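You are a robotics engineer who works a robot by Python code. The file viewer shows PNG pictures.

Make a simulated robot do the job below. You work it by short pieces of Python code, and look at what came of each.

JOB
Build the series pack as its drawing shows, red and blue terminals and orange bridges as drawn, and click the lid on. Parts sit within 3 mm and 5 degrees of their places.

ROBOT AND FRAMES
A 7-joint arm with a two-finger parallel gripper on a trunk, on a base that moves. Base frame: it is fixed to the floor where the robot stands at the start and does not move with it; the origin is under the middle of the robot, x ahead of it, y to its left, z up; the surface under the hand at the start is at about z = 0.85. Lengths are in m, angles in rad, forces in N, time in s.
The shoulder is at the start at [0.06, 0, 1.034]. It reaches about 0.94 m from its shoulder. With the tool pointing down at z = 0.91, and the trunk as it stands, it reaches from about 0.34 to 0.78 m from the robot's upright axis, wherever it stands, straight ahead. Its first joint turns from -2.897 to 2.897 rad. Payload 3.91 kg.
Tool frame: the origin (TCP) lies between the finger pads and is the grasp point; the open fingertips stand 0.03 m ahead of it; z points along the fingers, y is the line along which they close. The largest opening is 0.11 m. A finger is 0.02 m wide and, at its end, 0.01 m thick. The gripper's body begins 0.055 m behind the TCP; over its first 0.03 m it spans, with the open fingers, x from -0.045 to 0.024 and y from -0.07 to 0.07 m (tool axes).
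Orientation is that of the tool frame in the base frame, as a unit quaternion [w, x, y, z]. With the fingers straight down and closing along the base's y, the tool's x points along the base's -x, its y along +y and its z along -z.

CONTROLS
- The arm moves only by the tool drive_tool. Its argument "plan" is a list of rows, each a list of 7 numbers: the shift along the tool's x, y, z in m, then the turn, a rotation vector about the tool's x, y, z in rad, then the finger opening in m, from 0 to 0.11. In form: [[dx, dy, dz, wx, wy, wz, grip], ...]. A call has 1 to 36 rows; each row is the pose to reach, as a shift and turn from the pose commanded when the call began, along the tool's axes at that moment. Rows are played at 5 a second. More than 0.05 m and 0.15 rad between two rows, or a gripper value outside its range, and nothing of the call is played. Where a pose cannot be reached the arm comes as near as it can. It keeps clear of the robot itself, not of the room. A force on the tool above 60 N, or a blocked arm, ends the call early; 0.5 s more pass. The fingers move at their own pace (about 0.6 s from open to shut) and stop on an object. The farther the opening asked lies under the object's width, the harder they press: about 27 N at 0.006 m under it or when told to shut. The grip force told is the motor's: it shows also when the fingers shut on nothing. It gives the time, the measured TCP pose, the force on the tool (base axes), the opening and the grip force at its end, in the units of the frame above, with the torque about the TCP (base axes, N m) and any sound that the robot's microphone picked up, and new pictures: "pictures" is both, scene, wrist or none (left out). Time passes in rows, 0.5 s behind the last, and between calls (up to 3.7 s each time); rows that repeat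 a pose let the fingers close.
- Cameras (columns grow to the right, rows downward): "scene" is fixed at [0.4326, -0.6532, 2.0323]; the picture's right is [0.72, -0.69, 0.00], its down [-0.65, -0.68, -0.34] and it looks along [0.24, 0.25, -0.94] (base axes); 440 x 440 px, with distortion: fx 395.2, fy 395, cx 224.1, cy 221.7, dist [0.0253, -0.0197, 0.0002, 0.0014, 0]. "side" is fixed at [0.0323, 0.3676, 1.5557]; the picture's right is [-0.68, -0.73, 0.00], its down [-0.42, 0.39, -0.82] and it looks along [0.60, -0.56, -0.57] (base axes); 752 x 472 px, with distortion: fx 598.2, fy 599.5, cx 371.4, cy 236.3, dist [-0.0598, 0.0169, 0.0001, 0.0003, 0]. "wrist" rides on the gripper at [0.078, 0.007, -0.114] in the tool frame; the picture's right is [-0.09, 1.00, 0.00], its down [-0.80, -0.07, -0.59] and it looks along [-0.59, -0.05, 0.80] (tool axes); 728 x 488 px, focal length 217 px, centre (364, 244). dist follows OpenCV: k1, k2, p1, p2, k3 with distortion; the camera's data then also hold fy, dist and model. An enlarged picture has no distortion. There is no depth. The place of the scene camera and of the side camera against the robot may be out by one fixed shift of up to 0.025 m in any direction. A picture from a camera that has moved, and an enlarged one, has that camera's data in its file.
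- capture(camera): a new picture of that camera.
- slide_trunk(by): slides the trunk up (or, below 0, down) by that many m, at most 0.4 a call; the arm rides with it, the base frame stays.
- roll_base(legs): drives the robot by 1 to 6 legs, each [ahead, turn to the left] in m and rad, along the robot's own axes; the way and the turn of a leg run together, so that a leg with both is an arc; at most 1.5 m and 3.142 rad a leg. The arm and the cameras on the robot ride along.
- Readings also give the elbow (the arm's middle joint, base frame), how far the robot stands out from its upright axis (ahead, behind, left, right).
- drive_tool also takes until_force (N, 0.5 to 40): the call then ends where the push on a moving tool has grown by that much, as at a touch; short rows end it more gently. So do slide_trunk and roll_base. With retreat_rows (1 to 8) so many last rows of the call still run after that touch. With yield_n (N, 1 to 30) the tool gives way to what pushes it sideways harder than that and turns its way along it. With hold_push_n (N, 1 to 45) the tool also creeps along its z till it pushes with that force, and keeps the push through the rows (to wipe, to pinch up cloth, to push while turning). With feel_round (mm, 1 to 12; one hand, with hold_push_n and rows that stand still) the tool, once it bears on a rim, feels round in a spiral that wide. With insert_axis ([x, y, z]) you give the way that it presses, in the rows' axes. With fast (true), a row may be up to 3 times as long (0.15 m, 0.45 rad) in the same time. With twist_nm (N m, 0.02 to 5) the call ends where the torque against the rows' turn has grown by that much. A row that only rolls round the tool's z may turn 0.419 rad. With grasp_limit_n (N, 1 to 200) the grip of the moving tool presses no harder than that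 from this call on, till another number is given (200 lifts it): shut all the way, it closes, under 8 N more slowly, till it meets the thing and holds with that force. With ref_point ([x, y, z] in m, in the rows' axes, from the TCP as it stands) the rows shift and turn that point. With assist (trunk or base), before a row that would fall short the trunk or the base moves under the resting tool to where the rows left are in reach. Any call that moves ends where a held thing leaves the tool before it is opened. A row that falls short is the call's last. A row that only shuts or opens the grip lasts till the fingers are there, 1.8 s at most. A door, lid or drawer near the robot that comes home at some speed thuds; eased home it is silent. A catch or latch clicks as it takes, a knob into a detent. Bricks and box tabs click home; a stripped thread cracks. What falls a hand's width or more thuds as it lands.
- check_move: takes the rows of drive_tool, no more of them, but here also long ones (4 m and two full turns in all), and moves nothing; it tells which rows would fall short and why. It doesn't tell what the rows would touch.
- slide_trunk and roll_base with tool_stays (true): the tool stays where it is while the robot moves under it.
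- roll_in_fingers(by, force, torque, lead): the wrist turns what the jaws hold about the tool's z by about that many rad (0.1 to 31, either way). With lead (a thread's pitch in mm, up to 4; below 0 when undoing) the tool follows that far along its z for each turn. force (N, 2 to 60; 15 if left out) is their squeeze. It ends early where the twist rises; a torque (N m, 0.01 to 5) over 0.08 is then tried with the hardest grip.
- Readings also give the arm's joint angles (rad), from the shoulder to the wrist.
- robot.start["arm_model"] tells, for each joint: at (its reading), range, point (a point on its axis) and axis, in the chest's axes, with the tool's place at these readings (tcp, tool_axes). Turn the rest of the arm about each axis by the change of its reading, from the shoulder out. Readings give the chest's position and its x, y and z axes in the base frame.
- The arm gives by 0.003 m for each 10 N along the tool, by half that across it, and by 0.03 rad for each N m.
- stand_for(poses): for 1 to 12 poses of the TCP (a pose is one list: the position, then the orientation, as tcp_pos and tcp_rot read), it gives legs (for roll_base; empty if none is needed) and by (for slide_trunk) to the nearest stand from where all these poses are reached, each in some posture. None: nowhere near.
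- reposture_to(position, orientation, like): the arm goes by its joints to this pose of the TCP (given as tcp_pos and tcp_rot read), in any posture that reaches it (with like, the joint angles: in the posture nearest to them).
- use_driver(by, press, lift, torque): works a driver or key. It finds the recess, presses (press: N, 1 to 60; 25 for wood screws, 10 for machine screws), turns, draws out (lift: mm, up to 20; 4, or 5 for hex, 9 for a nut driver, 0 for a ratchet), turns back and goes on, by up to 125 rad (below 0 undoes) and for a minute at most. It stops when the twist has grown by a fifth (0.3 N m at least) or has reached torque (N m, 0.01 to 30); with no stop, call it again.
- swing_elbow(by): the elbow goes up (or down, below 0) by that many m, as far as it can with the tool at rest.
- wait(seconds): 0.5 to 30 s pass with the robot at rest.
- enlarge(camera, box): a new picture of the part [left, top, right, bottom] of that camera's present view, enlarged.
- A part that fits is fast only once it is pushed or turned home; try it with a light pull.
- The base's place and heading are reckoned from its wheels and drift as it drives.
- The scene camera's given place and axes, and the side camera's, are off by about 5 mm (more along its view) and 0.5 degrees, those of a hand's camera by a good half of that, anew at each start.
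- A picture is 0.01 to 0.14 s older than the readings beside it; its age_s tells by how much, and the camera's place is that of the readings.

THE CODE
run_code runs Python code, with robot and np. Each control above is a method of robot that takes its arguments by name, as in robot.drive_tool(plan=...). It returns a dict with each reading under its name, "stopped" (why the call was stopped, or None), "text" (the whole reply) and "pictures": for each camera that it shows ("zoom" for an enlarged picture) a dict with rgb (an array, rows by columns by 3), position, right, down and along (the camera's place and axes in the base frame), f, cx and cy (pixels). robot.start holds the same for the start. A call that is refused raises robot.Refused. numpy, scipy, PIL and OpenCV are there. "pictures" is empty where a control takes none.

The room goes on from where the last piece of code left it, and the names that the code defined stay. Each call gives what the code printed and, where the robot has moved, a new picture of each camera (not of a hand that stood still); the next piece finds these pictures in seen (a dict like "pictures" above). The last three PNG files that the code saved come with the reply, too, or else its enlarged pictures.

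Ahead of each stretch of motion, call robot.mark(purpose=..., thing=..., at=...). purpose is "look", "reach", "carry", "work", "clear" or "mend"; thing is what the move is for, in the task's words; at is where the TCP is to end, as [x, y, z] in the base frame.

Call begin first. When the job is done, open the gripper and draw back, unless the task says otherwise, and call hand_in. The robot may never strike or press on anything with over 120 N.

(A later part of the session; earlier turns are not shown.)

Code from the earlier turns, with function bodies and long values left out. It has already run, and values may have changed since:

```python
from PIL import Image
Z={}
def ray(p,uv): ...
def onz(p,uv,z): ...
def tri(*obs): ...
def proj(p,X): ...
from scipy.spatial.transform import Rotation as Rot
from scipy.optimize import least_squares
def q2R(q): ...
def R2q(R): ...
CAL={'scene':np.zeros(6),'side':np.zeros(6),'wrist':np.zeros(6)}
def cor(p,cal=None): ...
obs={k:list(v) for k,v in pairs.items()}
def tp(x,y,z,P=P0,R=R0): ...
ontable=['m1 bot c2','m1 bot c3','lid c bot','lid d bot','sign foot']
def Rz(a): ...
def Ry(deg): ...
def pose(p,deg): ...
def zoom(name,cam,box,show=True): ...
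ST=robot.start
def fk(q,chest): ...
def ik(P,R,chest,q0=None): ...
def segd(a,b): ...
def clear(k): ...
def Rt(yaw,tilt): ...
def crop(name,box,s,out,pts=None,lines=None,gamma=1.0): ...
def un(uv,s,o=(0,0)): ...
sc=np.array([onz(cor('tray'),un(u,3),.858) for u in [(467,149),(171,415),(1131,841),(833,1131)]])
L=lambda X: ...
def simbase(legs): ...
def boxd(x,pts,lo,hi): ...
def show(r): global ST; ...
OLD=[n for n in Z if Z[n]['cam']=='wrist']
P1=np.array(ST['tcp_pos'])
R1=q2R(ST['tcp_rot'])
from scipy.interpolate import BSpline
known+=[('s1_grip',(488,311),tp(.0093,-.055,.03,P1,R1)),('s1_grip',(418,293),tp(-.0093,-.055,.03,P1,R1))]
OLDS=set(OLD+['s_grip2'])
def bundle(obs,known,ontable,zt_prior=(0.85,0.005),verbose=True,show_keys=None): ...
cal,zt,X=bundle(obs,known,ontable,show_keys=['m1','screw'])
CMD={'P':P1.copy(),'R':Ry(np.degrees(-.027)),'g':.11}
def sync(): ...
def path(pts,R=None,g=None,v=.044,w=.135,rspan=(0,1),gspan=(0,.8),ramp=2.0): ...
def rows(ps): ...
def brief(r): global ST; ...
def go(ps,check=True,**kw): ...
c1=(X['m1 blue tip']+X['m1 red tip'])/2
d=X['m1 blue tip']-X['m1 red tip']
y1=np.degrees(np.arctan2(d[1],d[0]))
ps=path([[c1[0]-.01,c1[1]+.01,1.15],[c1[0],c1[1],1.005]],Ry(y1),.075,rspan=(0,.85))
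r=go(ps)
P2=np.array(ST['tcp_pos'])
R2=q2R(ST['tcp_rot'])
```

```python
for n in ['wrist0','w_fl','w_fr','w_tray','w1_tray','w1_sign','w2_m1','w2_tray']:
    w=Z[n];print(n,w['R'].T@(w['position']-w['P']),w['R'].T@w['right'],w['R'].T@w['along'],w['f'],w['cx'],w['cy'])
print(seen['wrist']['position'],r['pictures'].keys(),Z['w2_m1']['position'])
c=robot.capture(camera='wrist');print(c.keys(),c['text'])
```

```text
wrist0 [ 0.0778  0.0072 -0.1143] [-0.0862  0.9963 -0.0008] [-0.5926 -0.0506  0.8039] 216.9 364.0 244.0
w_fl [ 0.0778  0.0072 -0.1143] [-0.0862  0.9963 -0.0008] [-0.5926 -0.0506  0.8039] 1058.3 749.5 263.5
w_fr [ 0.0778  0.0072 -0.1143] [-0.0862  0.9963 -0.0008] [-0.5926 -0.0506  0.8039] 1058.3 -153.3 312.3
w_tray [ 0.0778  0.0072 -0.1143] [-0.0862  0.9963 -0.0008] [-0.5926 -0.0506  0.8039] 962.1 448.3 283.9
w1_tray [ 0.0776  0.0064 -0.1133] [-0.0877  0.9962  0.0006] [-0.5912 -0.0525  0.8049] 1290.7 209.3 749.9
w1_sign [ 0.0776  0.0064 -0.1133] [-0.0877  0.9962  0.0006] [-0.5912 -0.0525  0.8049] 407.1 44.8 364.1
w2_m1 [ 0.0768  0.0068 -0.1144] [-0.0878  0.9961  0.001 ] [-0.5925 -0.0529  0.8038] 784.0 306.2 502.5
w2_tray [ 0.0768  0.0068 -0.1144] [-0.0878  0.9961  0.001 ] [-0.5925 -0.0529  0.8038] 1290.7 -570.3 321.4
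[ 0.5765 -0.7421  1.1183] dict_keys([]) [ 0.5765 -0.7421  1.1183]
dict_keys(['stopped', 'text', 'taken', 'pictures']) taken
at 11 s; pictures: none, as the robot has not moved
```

```python
MS=[]
def camR(w):
    U,_,V=np.linalg.svd(np.stack([w['right'],w['down'],w['along']],1));return U@V
for n in ['wrist0','w1_tray','w2_m1']:
    w=Z[n];MS.append((w['R'].T@(w['position']-w['P']),w['R'].T@camR(w)))
MP=np.array([.0777,.0068,-.1140]);MR=Rot.from_matrix([m[1] for m in MS]).mean().as_matrix()
def toolpose(w):
    R=camR(w)@MR.T;return w['position']-R@MP,R
grp={}
for n in Z:
    if Z[n]['cam']=='wrist':grp[tuple(Z[n]['P'])]=toolpose(Z[n])
for n in Z:Z[n]['P'],Z[n]['R']=grp[tuple(Z[n]['P'])]
NOW={}
def now():
    w=robot.capture(camera='wrist')['pictures']['wrist'];NOW['P'],NOW['R']=toolpose(w);NOW['w']=w
    R=q2R(ST['tcp_rot']);MS.append((R.T@(w['position']-np.array(ST['tcp_pos'])),R.T@camR(w)))
now()
def zoom(name,cam,box,show=True):
    r=robot.enlarge(camera=cam,box=[int(round(b)) for b in box])
    p=r['pictures']['zoom']; Z[name]=p; p['cam']=cam; p['P'],p['R']=toolpose(p) if cam=='wrist' else (NOW['P'],NOW['R'])
    if show: Image.fromarray(p['rgb']).save(name+'.png')
    return p
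def sync(): CMD['P']=NOW['P'].copy()
def brief(r):
    global ST
    ST=r;now()
    skip=('robot x','stands out','chest axes','trunk travel','tcp_rot','joints allow')
    print(' | '.join(l for l in r['text'].split('\n') if not l.startswith(skip)))
    print('   P',NOW['P'],'meas-cmd mm',((NOW['P']-CMD['P'])*1000).round(1),'deg',np.degrees(Rot.from_matrix(NOW['R']@CMD['R'].T).as_rotvec()).round(2),'stopped:',r['stopped'])
def kn(n,uv,x,y,z=.03):return (n,uv,tp(x,y,z,Z[n]['P'],Z[n]['R']))
h=.0091
known=[kn('w_fl',(391,87),h,-.055),kn('w_fl',(427,192),-h,-.055),kn('w_fr',(246,71),h,.055),kn('w_fr',(229,185),-h,.055),kn('s_grip2',(507,232),h,-.055),kn('s_grip2',(422,199),-h,-.055),
 kn('s1_grip',(488,311),h,-.055),kn('s1_grip',(418,293),-h,-.055),kn('s2_grip',(333,97),h,-.0375),kn('s2_grip',(294,103),-h,-.0375),
 kn('w2_m1',(126,365),h,-.0375),kn('w2_m1',(146,443),-h,-.0375),kn('w2_m1',(511,333),h,.0375),kn('w2_m1',(505,415),-h,.0375)]
for k,u in {'m1 blue tip':(323.5,434),'m1 red tip':(300.5,185),'m1 top c1':(252,454),'m1 top c2':(399,443),'m1 top c3':(392,80),'m1 bot c3':(370,39.5)}.items():obs[k].append(('w2_m1',u))
obs['m1 top c4']=[('m1',(311,302)),('w2_m1',(198.5,99))]
obs['screw4'].append(('w2_tray',(461,177)));obs['flange FR'].append(('w2_tray',(531,105)))
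cal,zt,X=bundle(obs,known,ontable,show_keys=['m1','screw']);CAL.update(cal)
print(NOW['P'],CMD['P'],np.degrees(Rot.from_matrix(NOW['R']@CMD['R'].T).as_rotvec()))
```

```text
cost 29.6 110 zt 0.8513 0.0008 odo [ 0.0018  0.0005 -0.0004] []
{'scene': array([ 0.0013,  0.0051, -0.0144,  0.0065,  0.0054, -0.0002]), 'side': array([ 0.0047,  0.0066, -0.0078,  0.0021,  0.0006,  0.0049]), 'wrist': array([-0.0007, -0.0031,  0.003 , -0.0023, -0.006 ,  0.0012])} wrist sd [0.0003 0.0003 0.0004 0.0017 0.0017 0.0018]
pose err max [0.0002 0.0001 0.0004 0.0001 0.0005 0.0003]
m1 blue tip [ 0.629  -0.6446  0.9392] [0.5 0.5 0.6]
m1 red tip [ 0.6028 -0.7025  0.9396] [0.5 0.5 0.6]
m1 top c1 [ 0.6551 -0.6392  0.9219] [0.5 0.5 0.7]
m1 top c2 [ 0.6159 -0.6215  0.9223] [0.5 0.5 0.6]
m1 top c3 [ 0.5767 -0.7078  0.9225] [0.5 0.5 0.7]
m1 bot c2 [ 0.6158 -0.6204  0.8513] [0.6 0.7 0.8]
m1 bot c3 [ 0.5766 -0.7078  0.8512] [0.5 0.6 0.7]
screw1 [ 0.5334 -0.2702  0.8593] [0.9 0.9 1. ]
screw2 [ 0.444  -0.2709  0.8595] [0.9 0.9 1. ]
screw3 [ 0.5352 -0.492   0.8589] [0.9 0.7 1.7]
screw4 [ 0.4461 -0.4924  0.8578] [0.7 0.7 0.9]
m1 top c4 [ 0.6154 -0.7257  0.9238] [0.9 0.5 3.9]
[ 0.6148 -0.6739  1.0044] [ 0.6146 -0.6738  1.005 ] [ 0.1104  0.0084 -0.0847]
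at 11 s; pictures: none, as the robot has not moved
```

```python
CMD['P']=NOW['P'].copy()
G1=np.array([.6159,-.6735,.934])
ps=path([G1],Ry(65.7),.06,v=.025)
ps+=[(G1,Ry(65.7),.03)]
r=go(ps)
zoom('w3','wrist',[260,100,480,330])
zoom('s3','side',[490,135,615,215])
```

```text
t: 13.2 | tcp_pos: [0.6138, -0.6748, 0.9359] | contact_force: [0.4, -0.6, 1.3] | moment: [0.02, 0.06, 0.01] | finger_gap: 0.0438 | finger_force: 27.3 | joint angles: [-1.888, -1.388, -2.105, 0.867, -1.07, 1.307, -1.677] | elbow: [0.3386, -0.4729, 1.2151] | chest position: [0.137, -0.1199, 1.1643]
   P [ 0.6159 -0.6749  0.9342] meas-cmd mm [-0.  -1.4  0.2] deg [ 0.21  0.2  -0.09] stopped: None
at 13 s; pictures: scene, wrist, side, w3.png, s3.png
```

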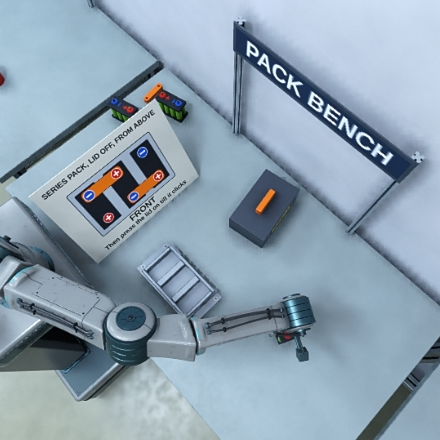

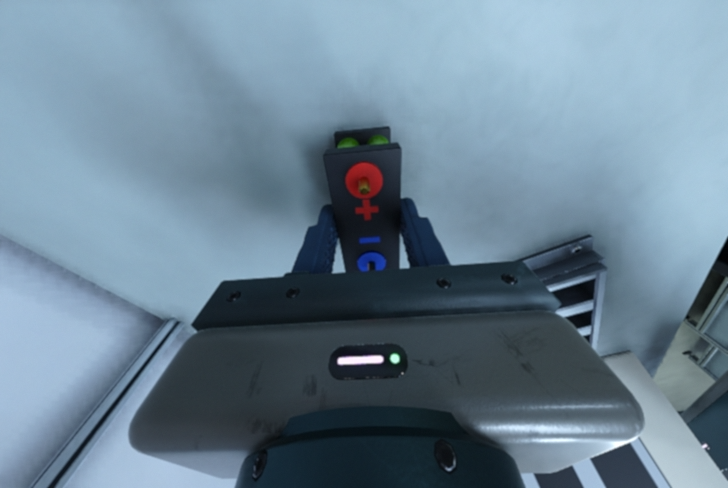

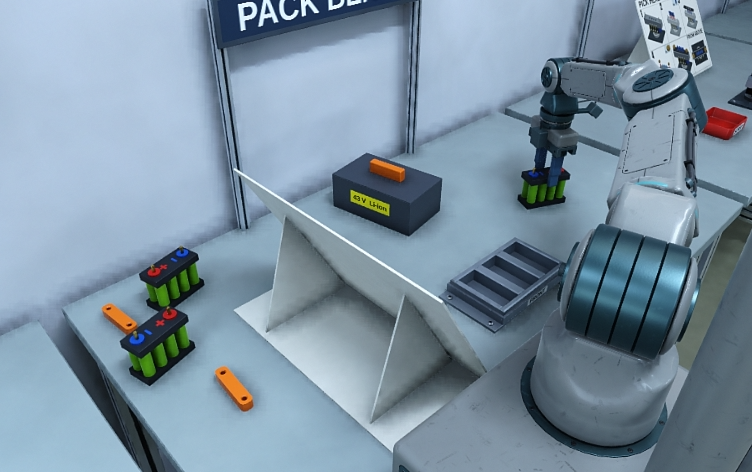

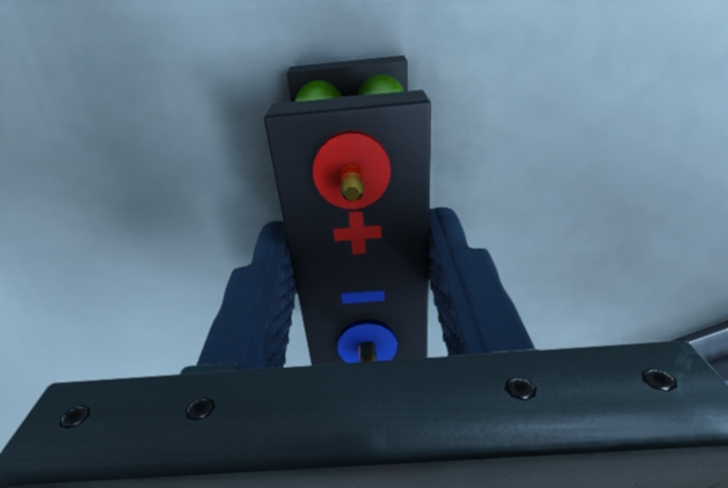

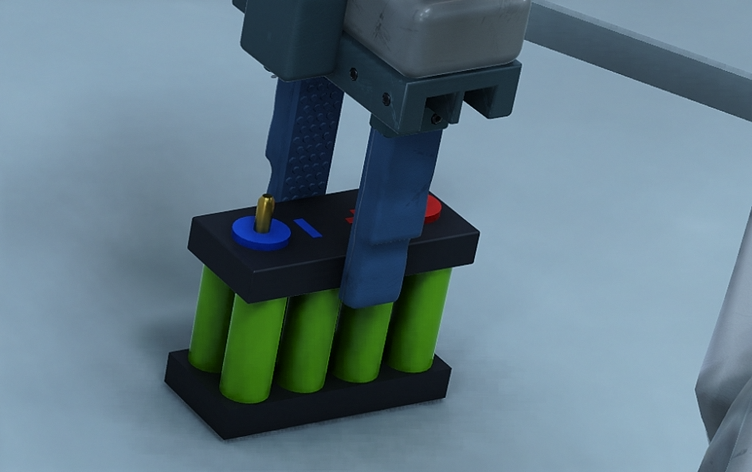

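```python
TC=np.array([.4897,-.3814,.8513]);TA=.45
def tr(x,y,z):return TC+Rz(np.radians(TA))@np.array([x,y,z])
robot.mark(purpose='carry',thing='battery module',at=list(map(float,tr(0,-.064,.087))))
ps=path([G1+[0,0,.075],tr(0,-.064,.165),tr(-.001,-.064,.124)],Ry(TA),v=.04,rspan=(.1,.88));print(len(ps))
r=go(ps)
zoom('w4','wrist',[270,90,530,290])
zoom('s4','side',[440,195,600,335])
zoom('c4','scene',[130,235,230,335])
```

```text
13
t: 16.3 | tcp_pos: [0.4886, -0.4468, 0.9752] | contact_force: [-0.3, 0.4, -5.1] | moment: [0.02, -0.02, 0.02] | finger_gap: 0.0438 | finger_force: 27.1 | joint angles: [-1.588, -0.799, -2.196, 2.072, -0.951, 0.792, -0.04] | elbow: [0.2258, -0.4056, 1.4143] | chest position: [0.1379, -0.1196, 1.1627]
   P [ 0.4895 -0.4469  0.9755] meas-cmd mm [ 0.3 -1.5  0.2] deg [ 0.29 -0.06 -0.  ] stopped: None
at 16 s; pictures: scene, wrist, side, w4.png, s4.png, c4.png
```

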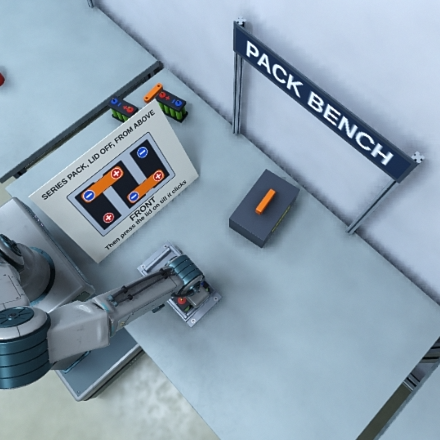

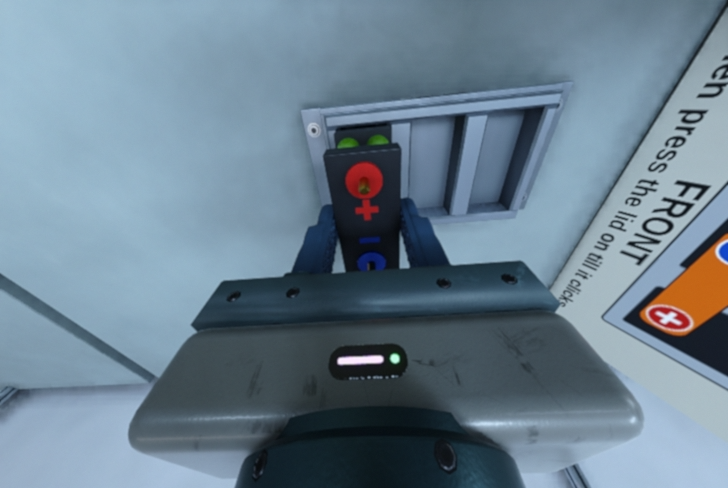

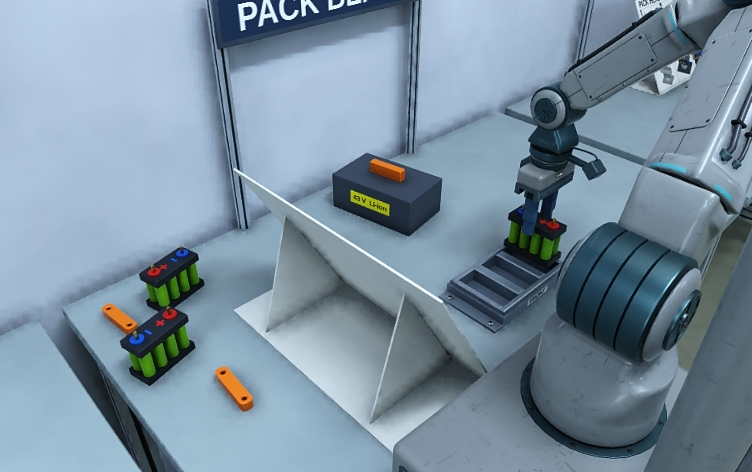

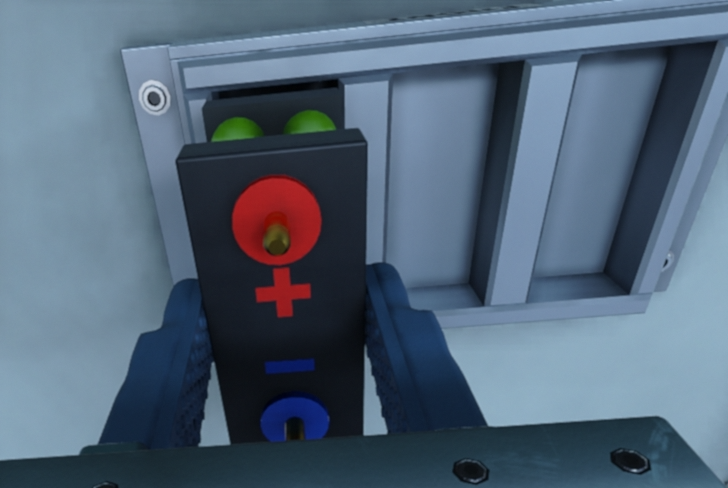

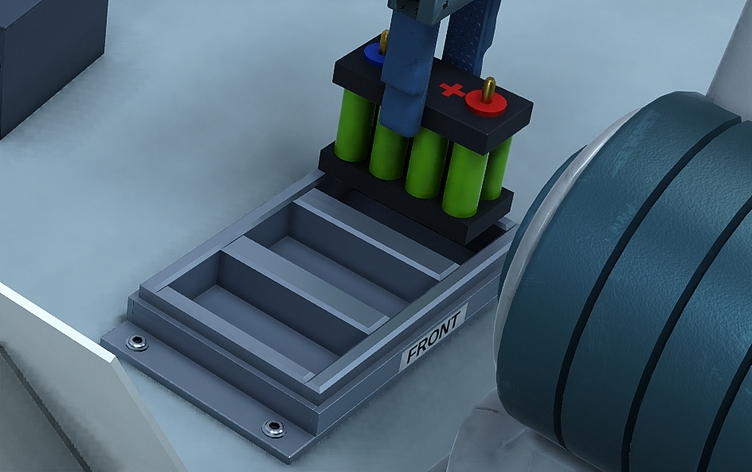

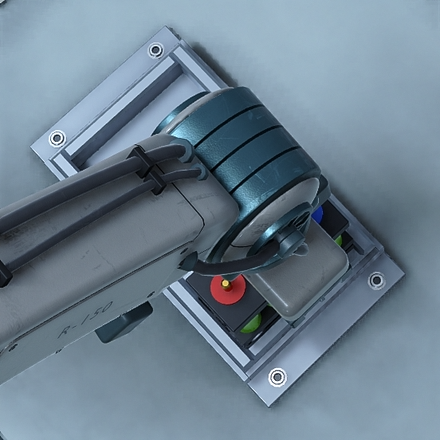

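```python
def rect(x0,x1,y0,y1,z):
    c=[(x0,y0,z),(x1,y0,z),(x1,y1,z),(x0,y1,z)];return [(c[i],c[(i+1)%4]) for i in range(4)]
TRAY=[]
for s in(-1,1):TRAY+=rect(-.0463,.0463,s*.0245,s*.0393,.0302)+rect(s*.0508,s*.056,-.0945,.0945,.0302)+rect(-.0463,.0463,s*.0885,s*.094,.0302)
def traylines():return [(tr(*a),tr(*b)) for a,b in TRAY]
def modlines(P,R,off=(0,0,.0117)):
    L=rect(-.048,.048,-.022,.022,0)+rect(-.048,.048,-.022,.022,.0712)
    return [(P+R@(np.array(a)+off),P+R@(np.array(b)+off)) for a,b in L]
def over(n,lines,box,s,out,pts=None,gamma=.8):
    p=cor(n);crop(n,box,s,out,lines=[(proj(p,a)[0],proj(p,b)[0]) for a,b in lines],pts=None if pts is None else proj(p,pts),gamma=gamma)
Ls=traylines()+modlines(NOW['P'],NOW['R'],(-.0013,0,.0117))
over('w4',Ls,[100,0,728,400],2,'a.png');over('s4',Ls,[100,0,600,472],2.4,'b.png')
```

```text
at 16 s; pictures: a.png, b.png
```

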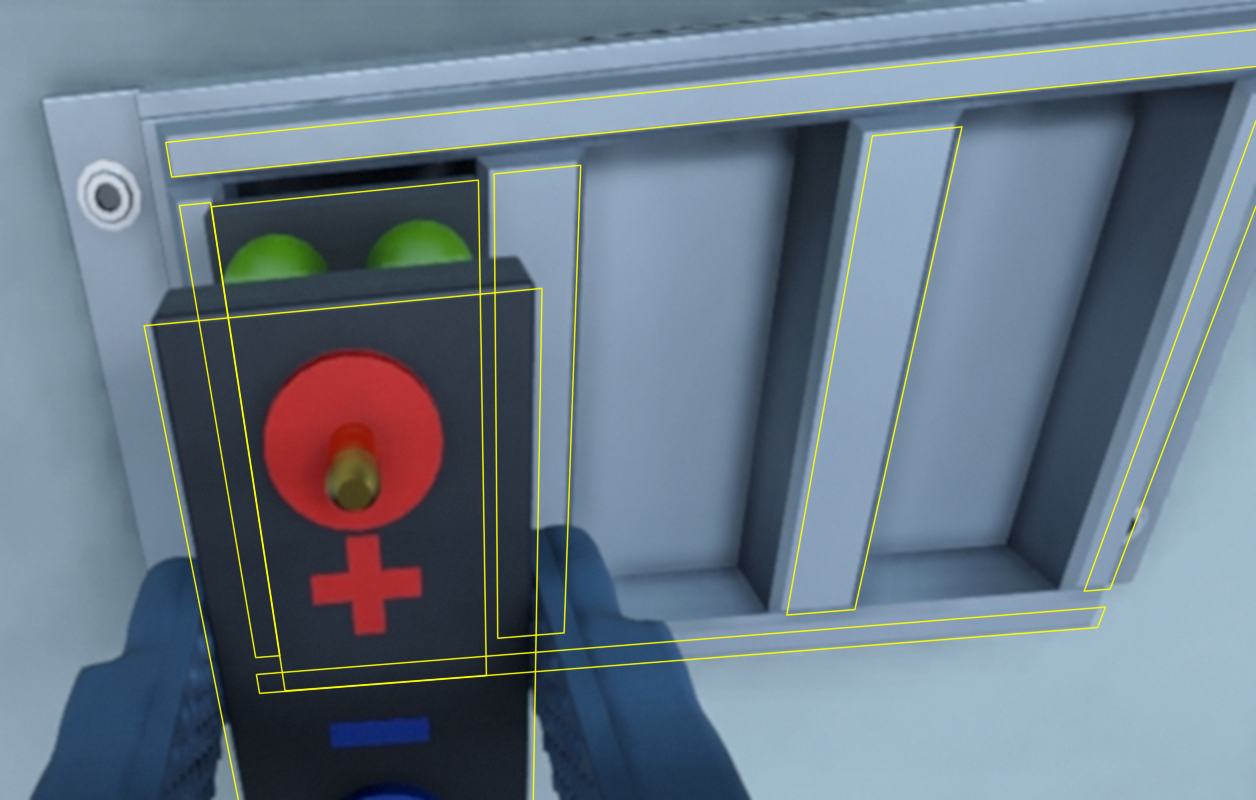

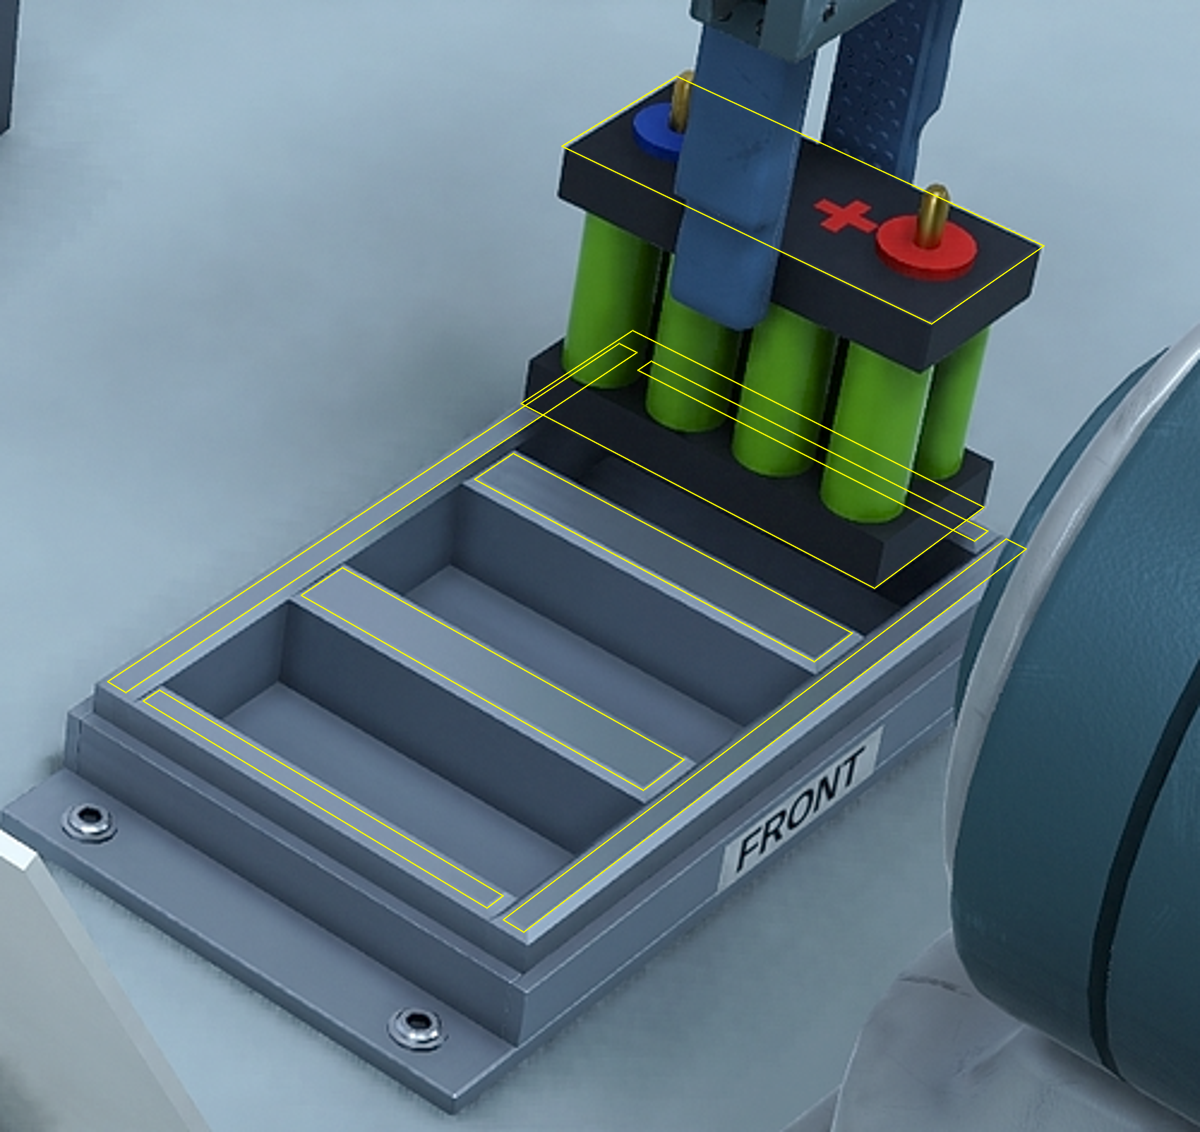

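```python
Pa=CMD['P']+[-.0008,.0015,0];Pa[2]=.9685;Pb=Pa.copy();Pb[2]=.935
ps=[(Pa,CMD['R'],.03)]+[(Pa+(Pb-Pa)*t,CMD['R'],.03) for t in np.linspace(0,1,9)[1:]]
r=go(ps,until_force=10)
zoom('s5','side',[440,195,600,335])
over('s5',traylines()+modlines(tr(0,-.064,.0752),Ry(TA),(0,0,0))[:4],[100,0,600,472],2,'b.png')
```

```text
t: 17.8 | tcp_pos: [0.4884, -0.4448, 0.9644] | contact_force: [0.2, 0.4, -3.4] | moment: [0.1, -0.03, 0.01] | finger_gap: 0.0438 | finger_force: 27.2 | joint angles: [-1.614, -0.808, -2.236, 2.08, -0.97, 0.756, -0.024] | elbow: [0.2307, -0.4098, 1.4074] | chest position: [0.138, -0.1204, 1.164] | stopped in row 5: the force on the tool changed by as much as was asked; the commanded pose now lies on the row's line, as far along as the tool got
   P [ 0.4883 -0.4445  0.9642] meas-cmd mm [-0.1 -0.6 29.2] deg [ 0.28  0.01 -0.08] stopped: stopped in row 5: the force on the tool changed by as much as was asked; the commanded pose now lies on the row's line, as far along as the tool got
at 18 s; pictures: scene, wrist, side, s5.png, b.png
```

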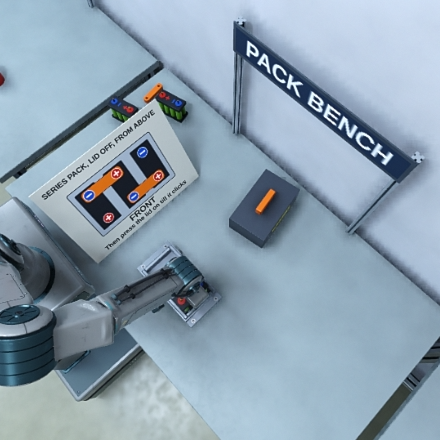

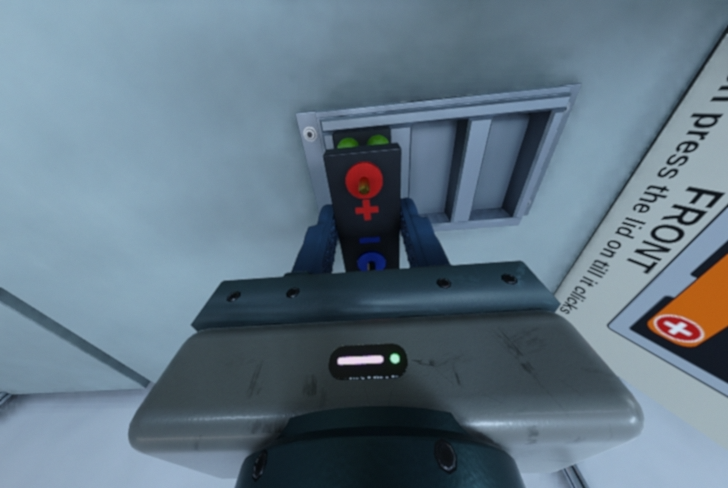

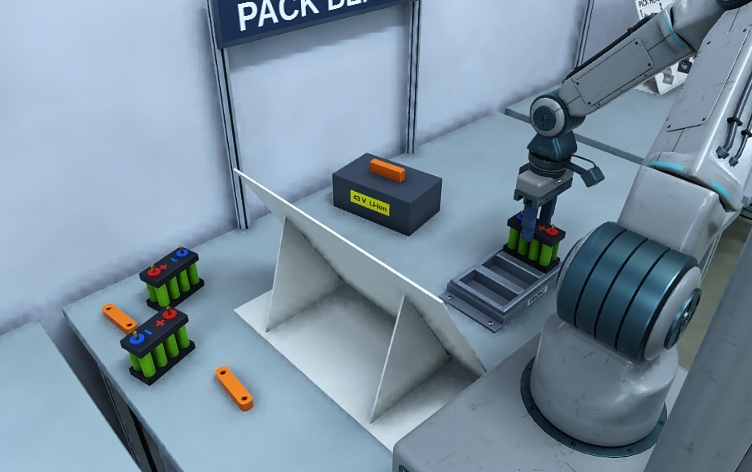

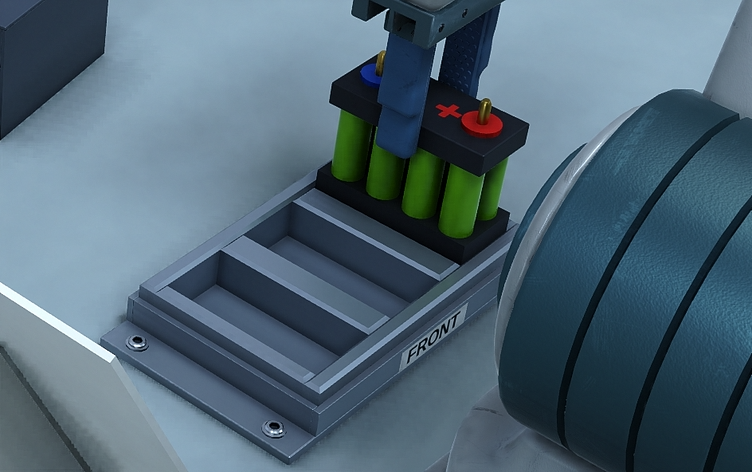

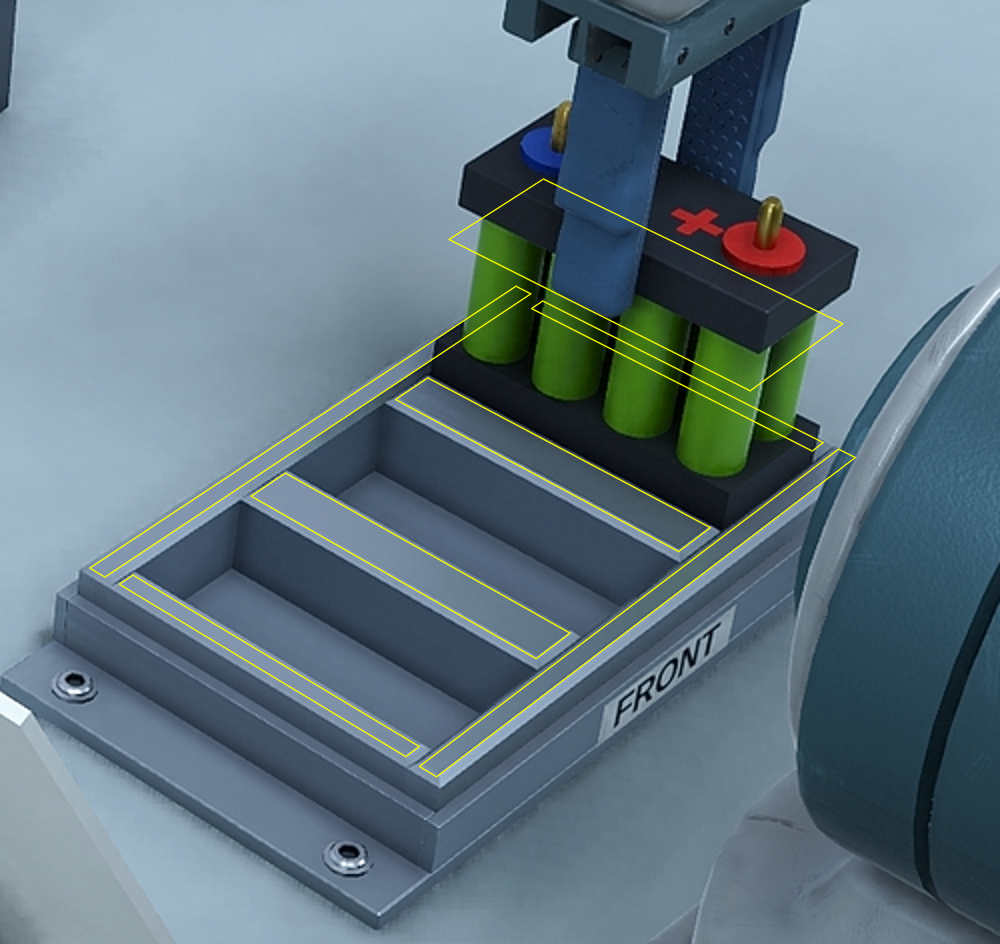

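```python
zoom('w5','wrist',[300,100,422,182],show=False)
zoom('s5b','side',[490,225,574,278],show=False)
Ls=traylines()+modlines(NOW['P'],NOW['R'],(-.0013,0,.0117))
crop('w5',[0,0,728,400],2,'a.png',gamma=.6);crop('s5b',[0,0,752,472],2,'b.png',gamma=.55);over('s5b',Ls,[0,0,752,472],2,'c.png',gamma=.55)
```

```text
at 18 s; pictures: a.png, b.png, c.png
```

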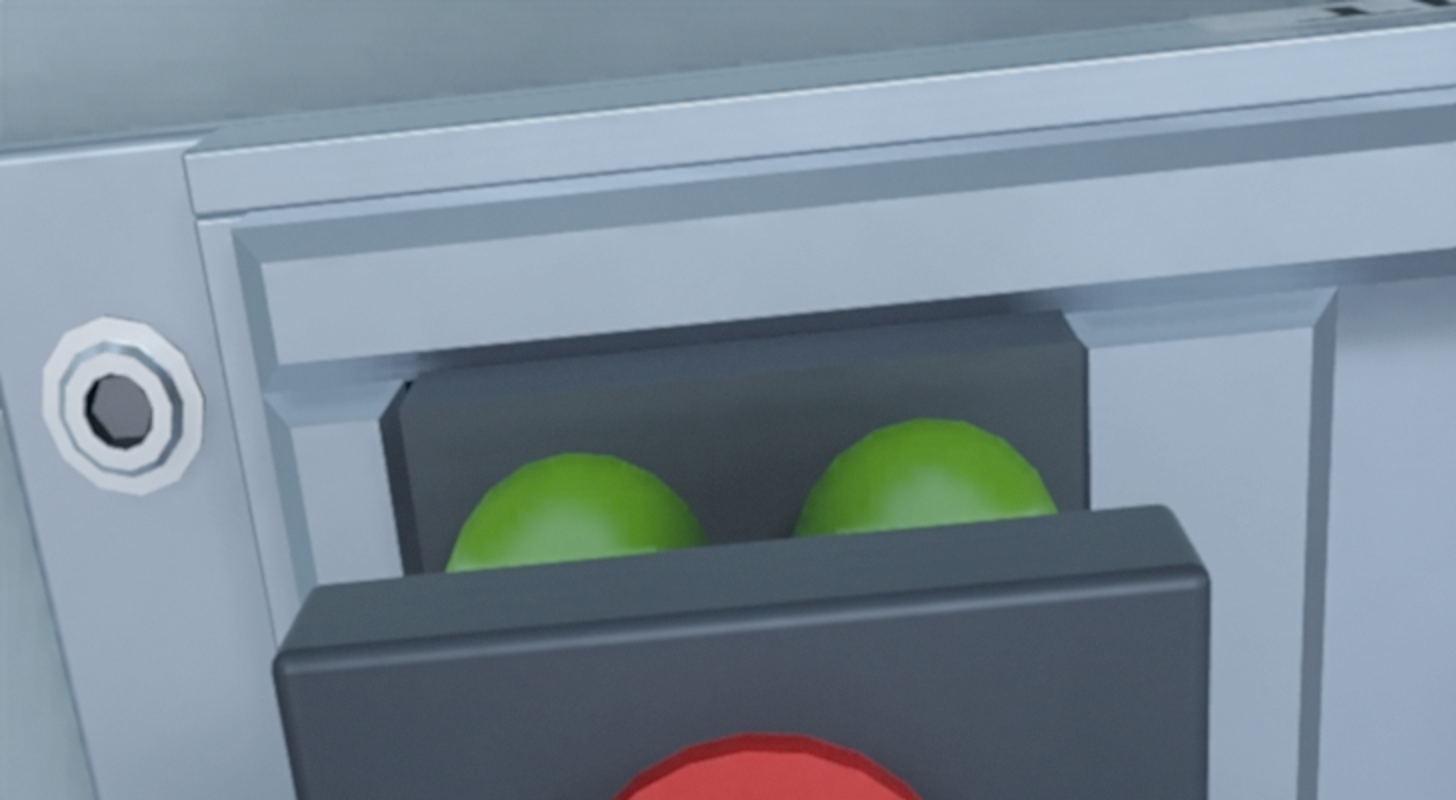

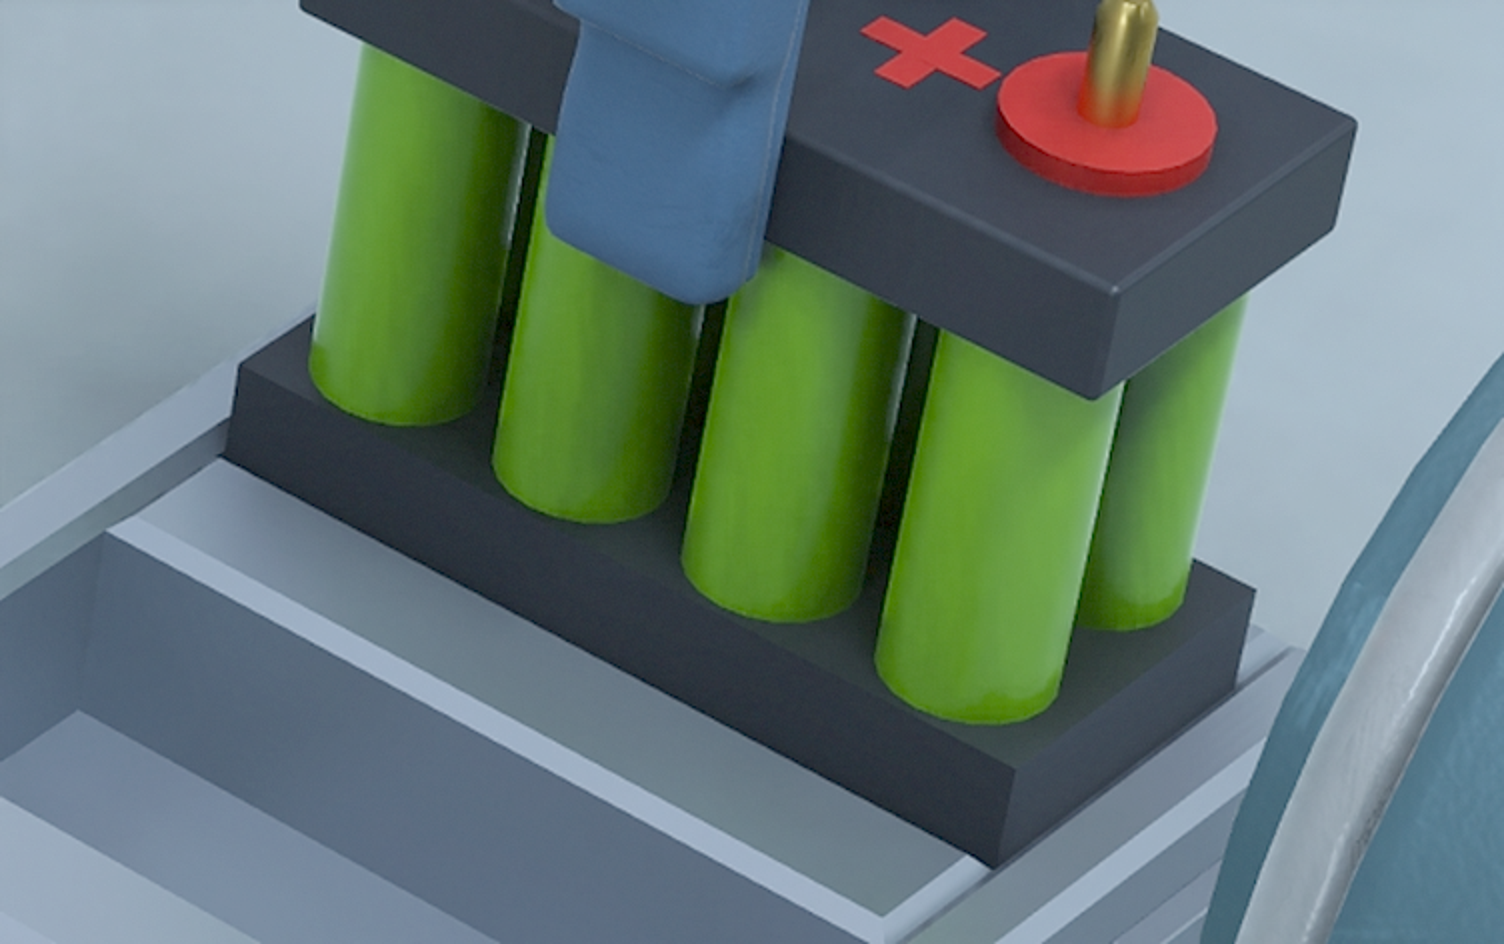

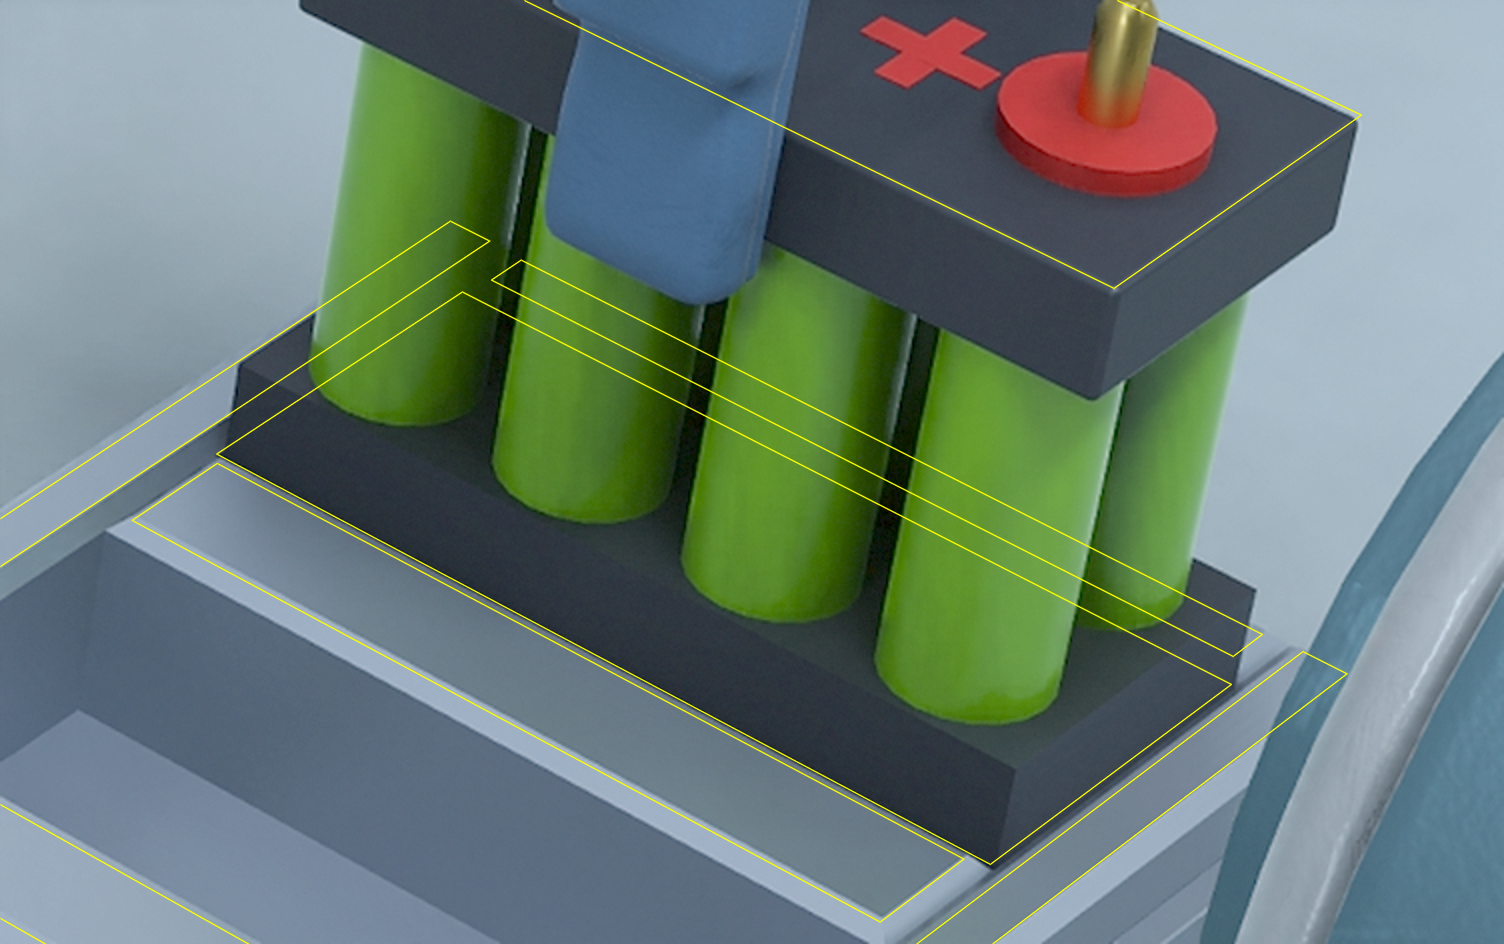

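```python
def sync(): CMD['P']=np.r_[CMD['P'][:2],NOW['P'][2]]
CMD['P']=np.r_[Pa[:2],NOW['P'][2]]
Pa=CMD['P']+[.0004,-.0008,-.001];Pb=Pa.copy();Pb[2]=.935
ps=[(Pa,CMD['R'],.03)]+[(Pa+(Pb-Pa)*t,CMD['R'],.03) for t in np.linspace(0,1,8)[1:]]
r=go(ps,until_force=20)
zoom('s5','side',[440,195,600,335],show=False)
over('s5',traylines()+modlines(tr(0,-.064,.0752),Ry(TA),(0,0,0))[:4],[100,0,600,472],2,'b.png')
```

```text
t: 19.6 | tcp_pos: [0.4887, -0.4455, 0.9409] | contact_force: [0.6, -1.7, 12.3] | moment: [0.07, -0.11, -0.01] | finger_gap: 0.0438 | finger_force: 27.0 | joint angles: [-1.618, -0.885, -2.239, 2.072, -1.077, 0.759, 0.049] | elbow: [0.2349, -0.4288, 1.3888] | chest position: [0.1378, -0.1183, 1.1651]
   P [ 0.4889 -0.4457  0.9406] meas-cmd mm [ 0.1 -1.   5.6] deg [ 0.15 -0.08  0.05] stopped: None
at 20 s; pictures: scene, wrist, side, b.png
```

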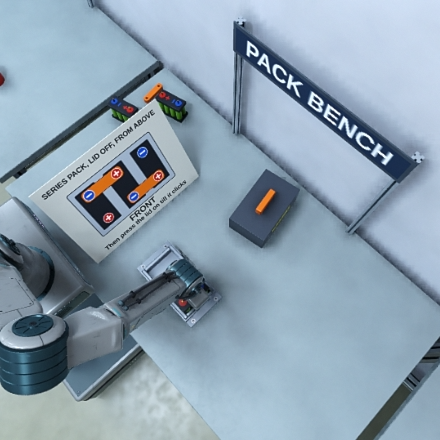

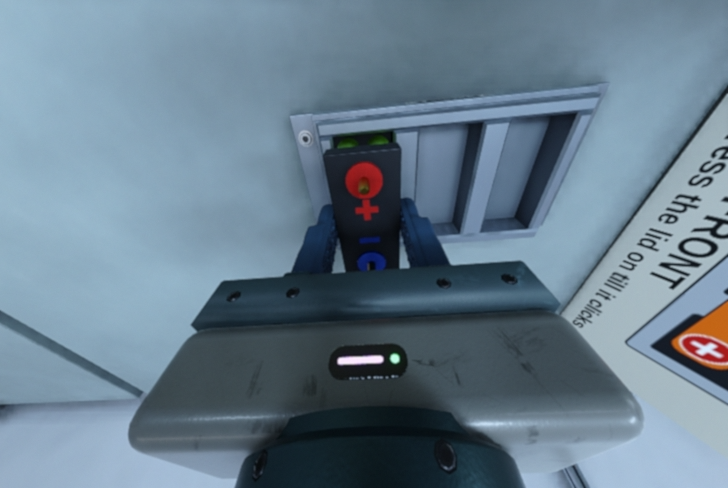

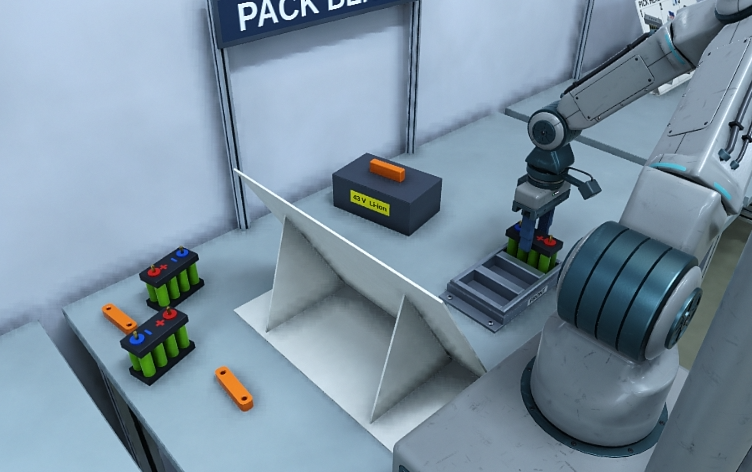

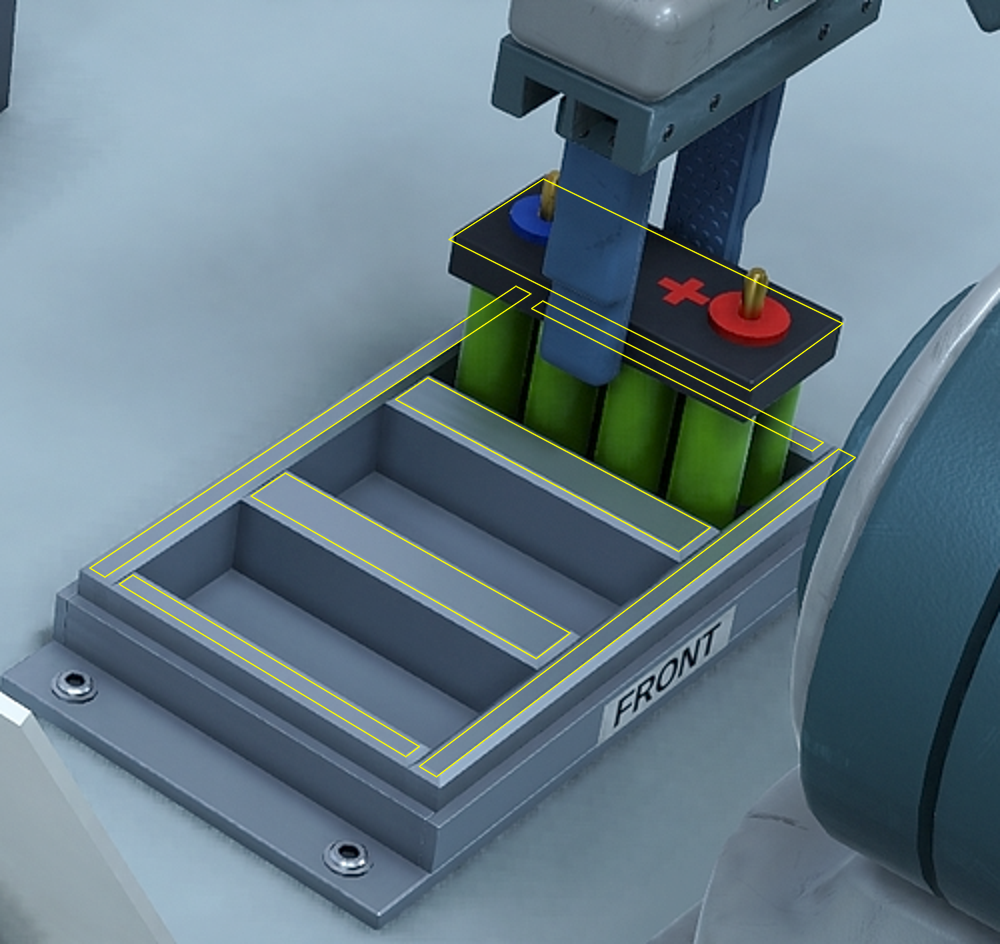

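```python
zoom('s6','side',[490,225,574,278],show=False);crop('s6',[0,0,752,472],2,'b.png',gamma=.55)
p=cor('s5b')
def zat(p,uv,xy):
    o,d=ray(p,uv);t=(np.array(xy)-o[:2])@d[:2]/(d[:2]@d[:2]);q=o+t*d;return round(1000*(q[2]-TC[2]),2),round(1000*np.linalg.norm(q[:2]-xy),2)
xy=tr(.0485,-.0225,0)[:2]
print('pocket',zat(p,un((107,532),2),xy),zat(p,un((78,711),2),xy))
xy=tr(-.0485,-.041,0)[:2]
print('module then',zat(p,un((1115,291),2),xy),zat(p,un((999,866),2),xy))
```

```text
pocket (np.float64(28.54), np.float64(0.55)) (np.float64(4.62), np.float64(0.28))
module then (np.float64(100.94), np.float64(0.2)) (np.float64(29.8), np.float64(0.76))
at 20 s; pictures: b.png
```

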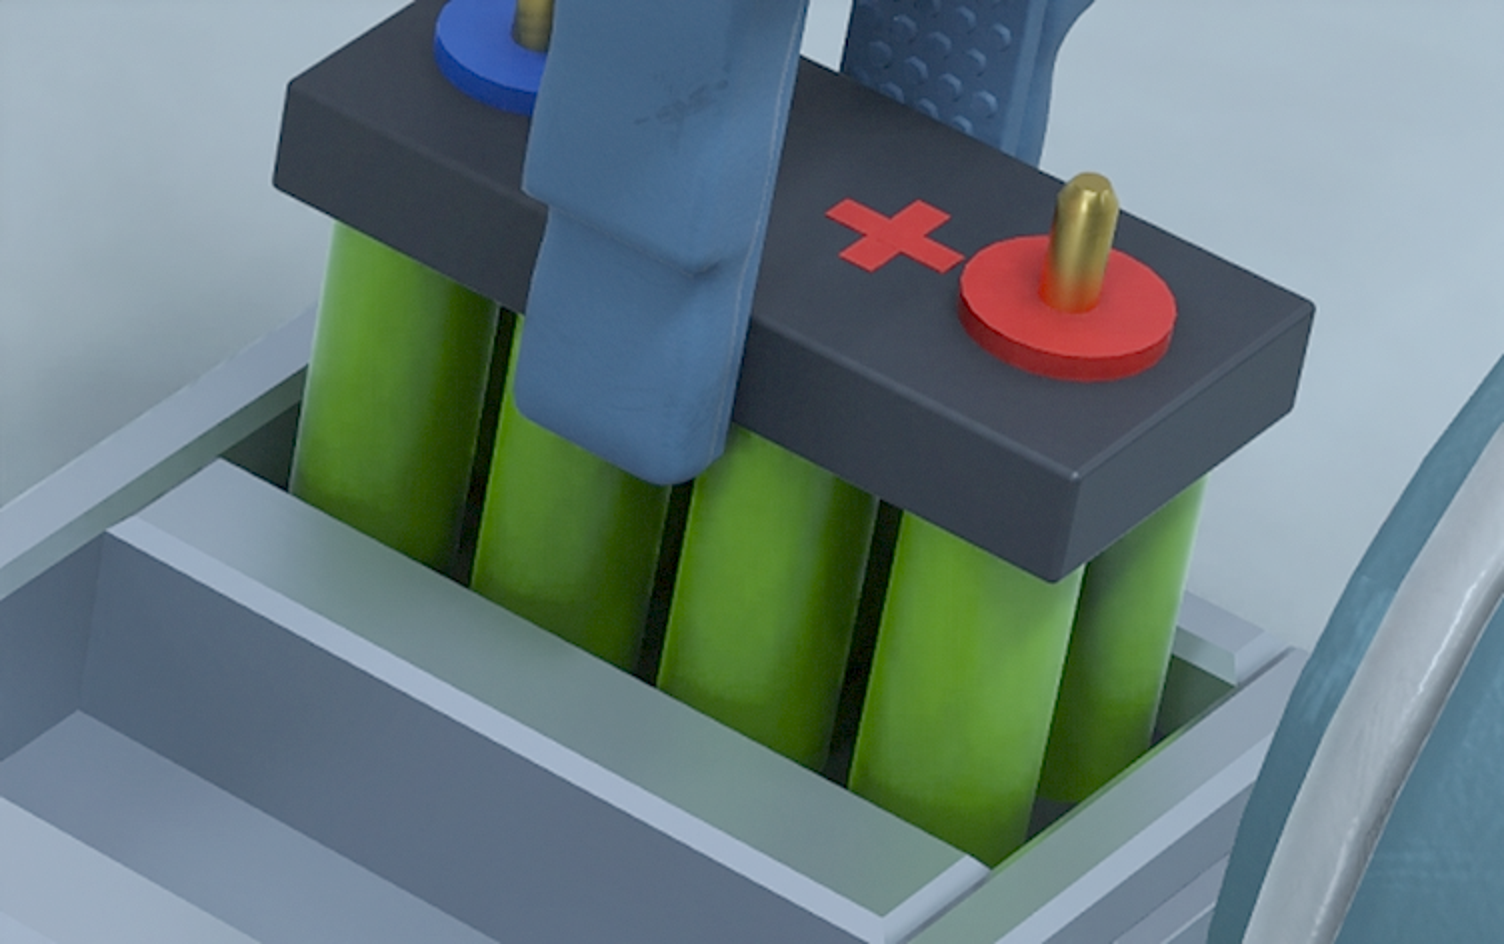

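```python
robot.mark(purpose='work',thing='battery module',at=list(map(float,tr(0,-.064,.087))))
Pa=CMD['P'].copy()
r=go([(Pa+[0,0,-d],CMD['R'],.03) for d in (.002,.004,.006)])
zoom('s7','side',[490,225,574,278],show=False);crop('s7',[0,0,752,472],2,'b.png',gamma=.55)
```

```text
t: 20.4 | tcp_pos: [0.4887, -0.4454, 0.9407] | contact_force: [-0.8, -0.1, 26.9] | moment: [0.03, 0.07, 0.01] | finger_gap: 0.0439 | finger_force: 27.1 | joint angles: [-1.62, -0.887, -2.241, 2.072, -1.082, 0.757, 0.056] | elbow: [0.2349, -0.4288, 1.3888] | chest position: [0.1374, -0.1179, 1.1658]
   P [ 0.4897 -0.4455  0.9413] meas-cmd mm [ 0.9 -0.8 12.3] deg [-0.07 -0.23  0.01] stopped: None
at 20 s; pictures: scene, wrist, side, b.png
```

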